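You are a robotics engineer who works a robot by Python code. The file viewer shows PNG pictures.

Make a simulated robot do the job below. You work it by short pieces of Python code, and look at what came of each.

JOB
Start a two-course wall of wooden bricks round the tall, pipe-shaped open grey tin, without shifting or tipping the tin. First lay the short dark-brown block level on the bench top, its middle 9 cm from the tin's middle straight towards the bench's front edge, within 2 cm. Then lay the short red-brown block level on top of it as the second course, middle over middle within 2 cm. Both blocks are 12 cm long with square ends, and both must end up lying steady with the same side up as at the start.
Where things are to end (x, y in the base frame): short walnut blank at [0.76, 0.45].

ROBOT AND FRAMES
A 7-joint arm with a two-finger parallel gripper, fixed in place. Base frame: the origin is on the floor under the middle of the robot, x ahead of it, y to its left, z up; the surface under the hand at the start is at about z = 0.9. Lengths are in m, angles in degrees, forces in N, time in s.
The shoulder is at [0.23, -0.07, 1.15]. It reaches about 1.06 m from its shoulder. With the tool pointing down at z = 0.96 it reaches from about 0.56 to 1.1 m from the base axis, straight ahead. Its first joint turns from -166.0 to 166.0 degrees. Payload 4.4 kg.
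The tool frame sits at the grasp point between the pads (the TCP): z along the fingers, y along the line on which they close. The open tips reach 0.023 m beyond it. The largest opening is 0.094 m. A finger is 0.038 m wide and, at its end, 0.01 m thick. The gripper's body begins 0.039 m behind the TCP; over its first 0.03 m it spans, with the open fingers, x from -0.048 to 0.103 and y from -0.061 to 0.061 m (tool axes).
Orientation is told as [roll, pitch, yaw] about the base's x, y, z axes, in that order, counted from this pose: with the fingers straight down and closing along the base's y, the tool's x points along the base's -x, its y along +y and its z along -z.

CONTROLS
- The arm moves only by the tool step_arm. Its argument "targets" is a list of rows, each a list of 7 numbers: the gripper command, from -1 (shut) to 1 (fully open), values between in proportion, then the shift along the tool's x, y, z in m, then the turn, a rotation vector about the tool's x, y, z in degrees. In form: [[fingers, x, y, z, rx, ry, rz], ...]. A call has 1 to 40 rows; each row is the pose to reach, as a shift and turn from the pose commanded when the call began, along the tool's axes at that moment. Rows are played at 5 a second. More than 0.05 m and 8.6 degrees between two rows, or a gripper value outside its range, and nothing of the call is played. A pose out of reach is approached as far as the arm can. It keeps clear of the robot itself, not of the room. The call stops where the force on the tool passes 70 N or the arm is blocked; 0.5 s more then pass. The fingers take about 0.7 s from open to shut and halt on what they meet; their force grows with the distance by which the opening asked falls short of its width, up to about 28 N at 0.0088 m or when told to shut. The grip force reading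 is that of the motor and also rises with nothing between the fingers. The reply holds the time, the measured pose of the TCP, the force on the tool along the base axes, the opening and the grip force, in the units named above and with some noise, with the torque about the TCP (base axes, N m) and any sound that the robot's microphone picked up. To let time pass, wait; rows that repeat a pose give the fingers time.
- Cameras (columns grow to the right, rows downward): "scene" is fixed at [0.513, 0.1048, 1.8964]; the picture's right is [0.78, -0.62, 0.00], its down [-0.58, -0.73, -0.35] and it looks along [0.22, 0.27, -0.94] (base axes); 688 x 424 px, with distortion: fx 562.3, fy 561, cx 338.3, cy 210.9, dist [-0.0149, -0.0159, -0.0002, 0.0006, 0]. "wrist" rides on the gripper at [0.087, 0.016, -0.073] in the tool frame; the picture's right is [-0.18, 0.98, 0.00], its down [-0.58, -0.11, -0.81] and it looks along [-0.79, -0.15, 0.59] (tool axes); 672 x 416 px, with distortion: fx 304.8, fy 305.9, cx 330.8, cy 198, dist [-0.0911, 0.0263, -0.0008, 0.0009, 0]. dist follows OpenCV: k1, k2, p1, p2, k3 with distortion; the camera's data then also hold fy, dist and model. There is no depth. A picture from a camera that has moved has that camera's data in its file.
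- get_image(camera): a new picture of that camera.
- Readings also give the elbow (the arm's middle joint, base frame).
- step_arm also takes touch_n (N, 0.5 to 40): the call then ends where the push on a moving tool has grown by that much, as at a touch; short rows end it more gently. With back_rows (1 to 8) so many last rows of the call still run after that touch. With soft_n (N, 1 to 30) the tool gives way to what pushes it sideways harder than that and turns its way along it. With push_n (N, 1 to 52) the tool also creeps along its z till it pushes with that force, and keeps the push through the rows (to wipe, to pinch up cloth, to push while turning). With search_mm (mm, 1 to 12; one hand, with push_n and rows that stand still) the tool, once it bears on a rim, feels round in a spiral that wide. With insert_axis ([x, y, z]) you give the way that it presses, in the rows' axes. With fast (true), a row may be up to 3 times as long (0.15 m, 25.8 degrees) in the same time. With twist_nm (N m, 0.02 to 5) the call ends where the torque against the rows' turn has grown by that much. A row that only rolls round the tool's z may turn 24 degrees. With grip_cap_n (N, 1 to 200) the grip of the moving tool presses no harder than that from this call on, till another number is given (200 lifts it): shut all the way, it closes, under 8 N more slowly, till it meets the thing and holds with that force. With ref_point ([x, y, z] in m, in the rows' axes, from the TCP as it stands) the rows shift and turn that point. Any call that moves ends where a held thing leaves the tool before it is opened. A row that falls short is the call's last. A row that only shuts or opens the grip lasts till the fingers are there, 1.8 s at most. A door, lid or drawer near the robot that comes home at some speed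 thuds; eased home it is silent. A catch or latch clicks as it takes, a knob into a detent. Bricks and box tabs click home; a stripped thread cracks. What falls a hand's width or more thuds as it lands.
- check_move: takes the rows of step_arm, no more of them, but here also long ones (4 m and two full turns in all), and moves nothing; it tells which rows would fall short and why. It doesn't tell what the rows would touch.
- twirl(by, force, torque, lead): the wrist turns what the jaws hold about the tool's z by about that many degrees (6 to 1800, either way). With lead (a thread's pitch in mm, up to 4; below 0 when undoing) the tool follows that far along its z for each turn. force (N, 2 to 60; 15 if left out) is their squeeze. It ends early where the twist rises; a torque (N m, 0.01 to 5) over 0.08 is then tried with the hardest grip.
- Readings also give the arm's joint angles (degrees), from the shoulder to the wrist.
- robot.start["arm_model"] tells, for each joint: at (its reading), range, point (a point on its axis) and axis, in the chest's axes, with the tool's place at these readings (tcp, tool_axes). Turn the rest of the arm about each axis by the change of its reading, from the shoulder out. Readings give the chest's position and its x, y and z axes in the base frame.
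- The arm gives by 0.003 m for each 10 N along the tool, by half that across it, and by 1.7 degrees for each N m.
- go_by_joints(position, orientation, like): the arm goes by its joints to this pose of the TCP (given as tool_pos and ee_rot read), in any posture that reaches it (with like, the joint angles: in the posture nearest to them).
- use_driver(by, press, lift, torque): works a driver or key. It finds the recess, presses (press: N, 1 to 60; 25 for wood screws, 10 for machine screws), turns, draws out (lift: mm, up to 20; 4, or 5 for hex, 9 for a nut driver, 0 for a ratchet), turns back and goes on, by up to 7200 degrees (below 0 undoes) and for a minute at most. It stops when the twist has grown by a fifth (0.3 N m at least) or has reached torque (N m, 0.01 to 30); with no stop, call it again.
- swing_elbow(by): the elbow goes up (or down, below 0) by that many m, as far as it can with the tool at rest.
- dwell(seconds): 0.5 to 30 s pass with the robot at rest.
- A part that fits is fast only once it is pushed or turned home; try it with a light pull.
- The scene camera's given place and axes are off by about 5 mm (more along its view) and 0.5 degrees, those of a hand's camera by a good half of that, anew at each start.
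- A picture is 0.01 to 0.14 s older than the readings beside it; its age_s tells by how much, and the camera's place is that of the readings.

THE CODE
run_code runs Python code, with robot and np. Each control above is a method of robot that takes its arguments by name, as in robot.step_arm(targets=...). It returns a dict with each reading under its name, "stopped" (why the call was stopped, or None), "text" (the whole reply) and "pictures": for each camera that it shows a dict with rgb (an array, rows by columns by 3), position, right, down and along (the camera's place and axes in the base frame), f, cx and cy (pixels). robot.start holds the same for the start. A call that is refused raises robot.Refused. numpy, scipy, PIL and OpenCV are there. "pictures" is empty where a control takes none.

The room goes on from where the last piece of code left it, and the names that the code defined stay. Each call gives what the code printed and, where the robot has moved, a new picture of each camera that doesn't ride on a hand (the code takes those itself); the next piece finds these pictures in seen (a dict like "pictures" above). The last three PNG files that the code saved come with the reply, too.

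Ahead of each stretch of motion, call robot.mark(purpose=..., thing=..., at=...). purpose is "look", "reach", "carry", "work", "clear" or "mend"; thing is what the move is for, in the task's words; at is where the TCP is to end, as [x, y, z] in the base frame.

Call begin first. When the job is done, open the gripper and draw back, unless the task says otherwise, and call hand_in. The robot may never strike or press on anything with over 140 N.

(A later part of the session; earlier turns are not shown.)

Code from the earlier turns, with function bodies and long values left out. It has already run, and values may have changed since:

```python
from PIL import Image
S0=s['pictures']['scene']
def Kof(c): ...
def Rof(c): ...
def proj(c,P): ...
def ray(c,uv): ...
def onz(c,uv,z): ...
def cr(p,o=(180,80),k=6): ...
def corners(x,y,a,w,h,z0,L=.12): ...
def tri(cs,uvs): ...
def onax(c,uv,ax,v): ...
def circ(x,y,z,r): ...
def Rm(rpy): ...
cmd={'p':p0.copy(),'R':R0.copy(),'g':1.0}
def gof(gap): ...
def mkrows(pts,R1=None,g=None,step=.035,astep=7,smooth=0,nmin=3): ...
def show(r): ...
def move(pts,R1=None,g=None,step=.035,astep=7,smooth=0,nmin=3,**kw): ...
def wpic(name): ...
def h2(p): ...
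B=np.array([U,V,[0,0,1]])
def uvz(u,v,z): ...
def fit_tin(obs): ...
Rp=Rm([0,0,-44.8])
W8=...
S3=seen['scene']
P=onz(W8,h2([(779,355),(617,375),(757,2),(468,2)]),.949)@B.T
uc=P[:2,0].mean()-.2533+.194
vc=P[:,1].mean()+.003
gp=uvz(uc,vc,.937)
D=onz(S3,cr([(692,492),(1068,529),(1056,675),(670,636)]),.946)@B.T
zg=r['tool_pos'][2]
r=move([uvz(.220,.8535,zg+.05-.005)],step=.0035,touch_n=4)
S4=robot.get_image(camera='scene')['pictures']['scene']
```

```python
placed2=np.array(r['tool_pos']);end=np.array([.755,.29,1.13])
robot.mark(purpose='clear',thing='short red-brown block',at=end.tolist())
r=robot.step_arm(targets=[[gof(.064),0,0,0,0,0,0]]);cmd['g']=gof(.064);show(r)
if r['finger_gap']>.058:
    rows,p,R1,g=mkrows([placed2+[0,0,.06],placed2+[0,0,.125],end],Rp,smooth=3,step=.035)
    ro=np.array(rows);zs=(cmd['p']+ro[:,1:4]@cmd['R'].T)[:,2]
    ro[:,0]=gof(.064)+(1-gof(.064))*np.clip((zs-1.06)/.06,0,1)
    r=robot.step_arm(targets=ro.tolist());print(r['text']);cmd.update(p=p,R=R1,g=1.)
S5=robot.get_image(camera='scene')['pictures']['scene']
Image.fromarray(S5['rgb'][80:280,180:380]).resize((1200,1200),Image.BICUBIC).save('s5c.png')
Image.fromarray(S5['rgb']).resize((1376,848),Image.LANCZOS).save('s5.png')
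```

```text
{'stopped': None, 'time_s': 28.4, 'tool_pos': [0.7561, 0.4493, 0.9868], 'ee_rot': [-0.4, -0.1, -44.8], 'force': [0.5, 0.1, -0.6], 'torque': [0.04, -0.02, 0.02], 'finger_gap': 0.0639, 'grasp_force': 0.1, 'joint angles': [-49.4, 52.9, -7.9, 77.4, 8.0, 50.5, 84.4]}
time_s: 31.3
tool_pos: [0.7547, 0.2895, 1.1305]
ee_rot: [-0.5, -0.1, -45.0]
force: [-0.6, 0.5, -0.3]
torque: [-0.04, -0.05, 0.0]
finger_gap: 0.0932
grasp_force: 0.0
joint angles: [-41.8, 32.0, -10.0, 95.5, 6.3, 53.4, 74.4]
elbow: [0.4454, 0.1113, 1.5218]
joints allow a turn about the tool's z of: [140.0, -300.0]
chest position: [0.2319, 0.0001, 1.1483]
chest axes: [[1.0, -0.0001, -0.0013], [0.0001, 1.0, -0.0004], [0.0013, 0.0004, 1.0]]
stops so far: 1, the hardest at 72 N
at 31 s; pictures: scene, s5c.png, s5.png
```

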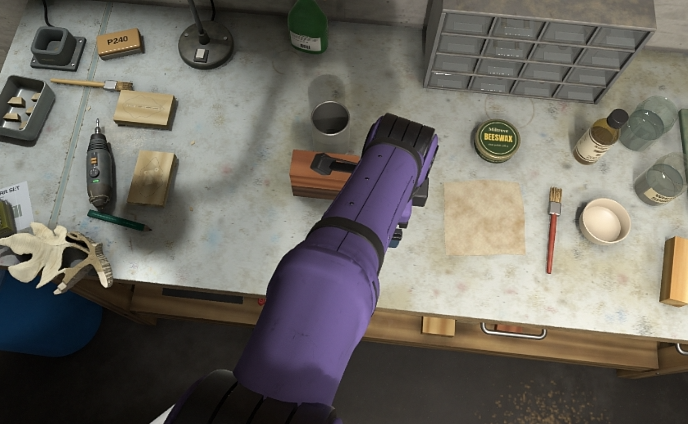

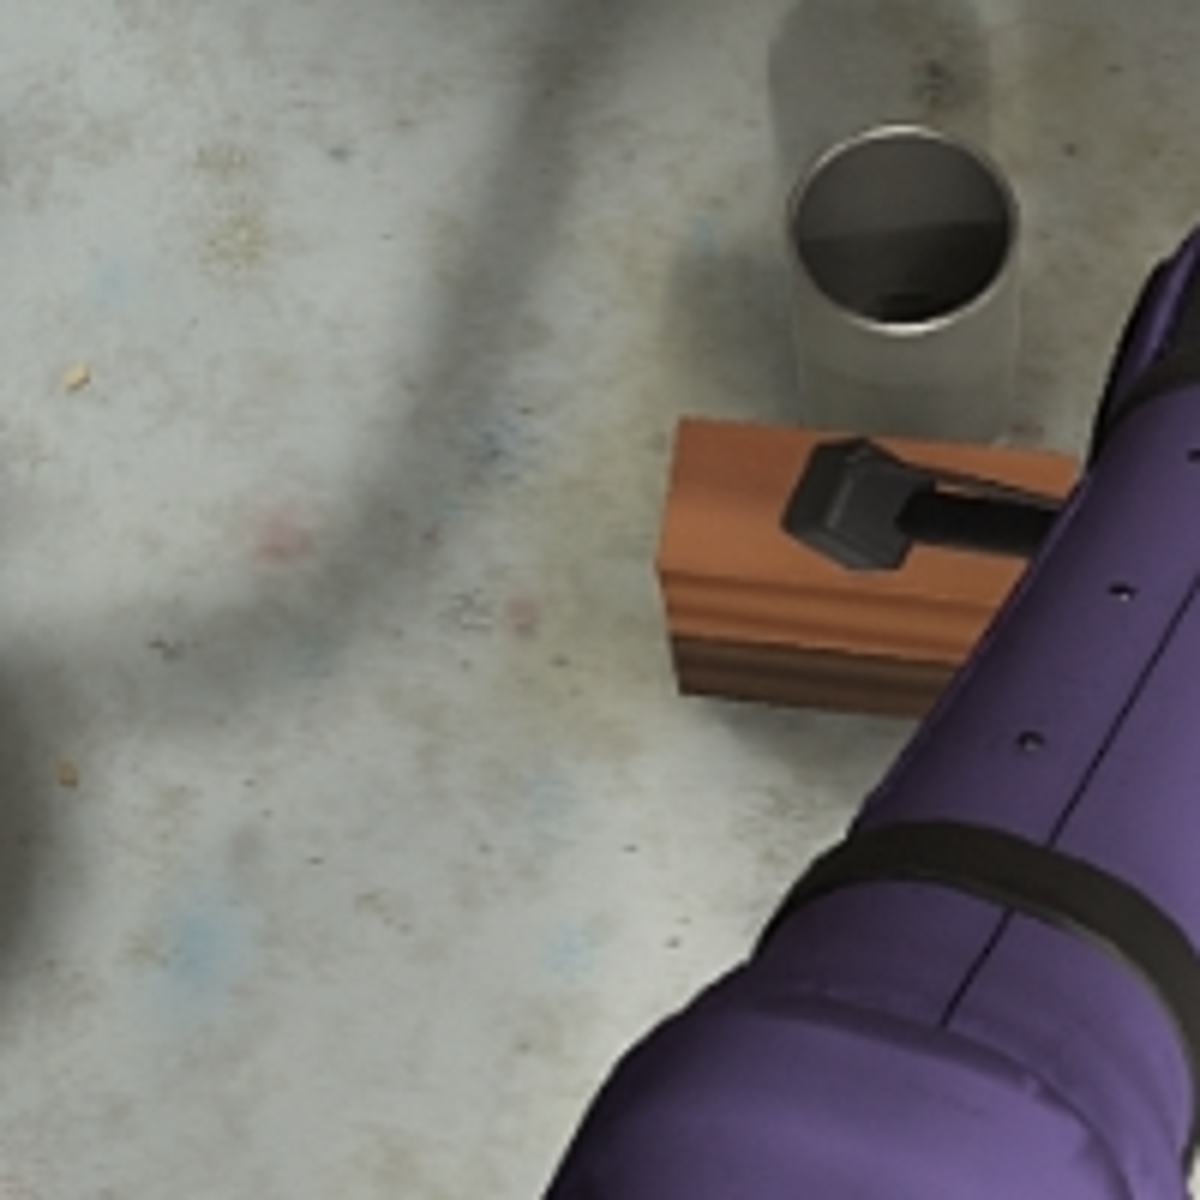

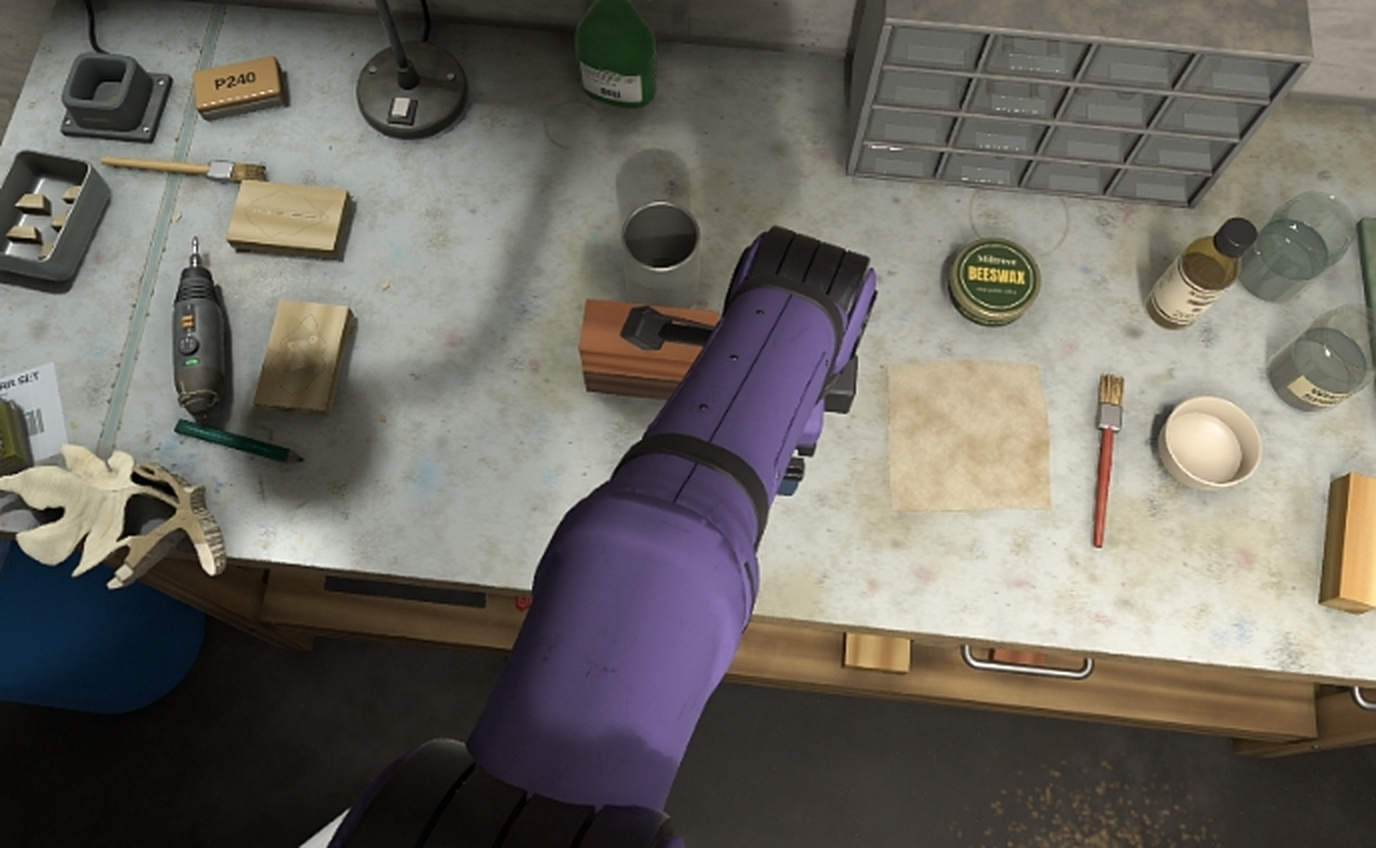

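```python
T=onz(S5,cr([(680,417),(1077,456),(657,566)]),.995)@B.T;rc=(T[1]+T[2])/2
tin=(onz(S5,cr([(904,226)]),1.0044)@B.T)[0];tin0=(onz(S0,cr([(905,225)]),1.0044)@B.T)[0]
print('red-dark',rc-D.mean(0),'dark-tin',D.mean(0)-tin,'tin shift',tin-tin0,'dark xy',B.T@D.mean(0))
```

```text
red-dark [0.0001 0.0014 0.049 ] dark-tin [-0.0004 -0.0921 -0.0584] tin shift [-0.0003 -0.0004  0.    ] dark xy [0.7561 0.4501 0.946 ]
at 31 s; pictures: none, as the robot has not moved
```

Request:
hand_in()

```text
Handed in.
```

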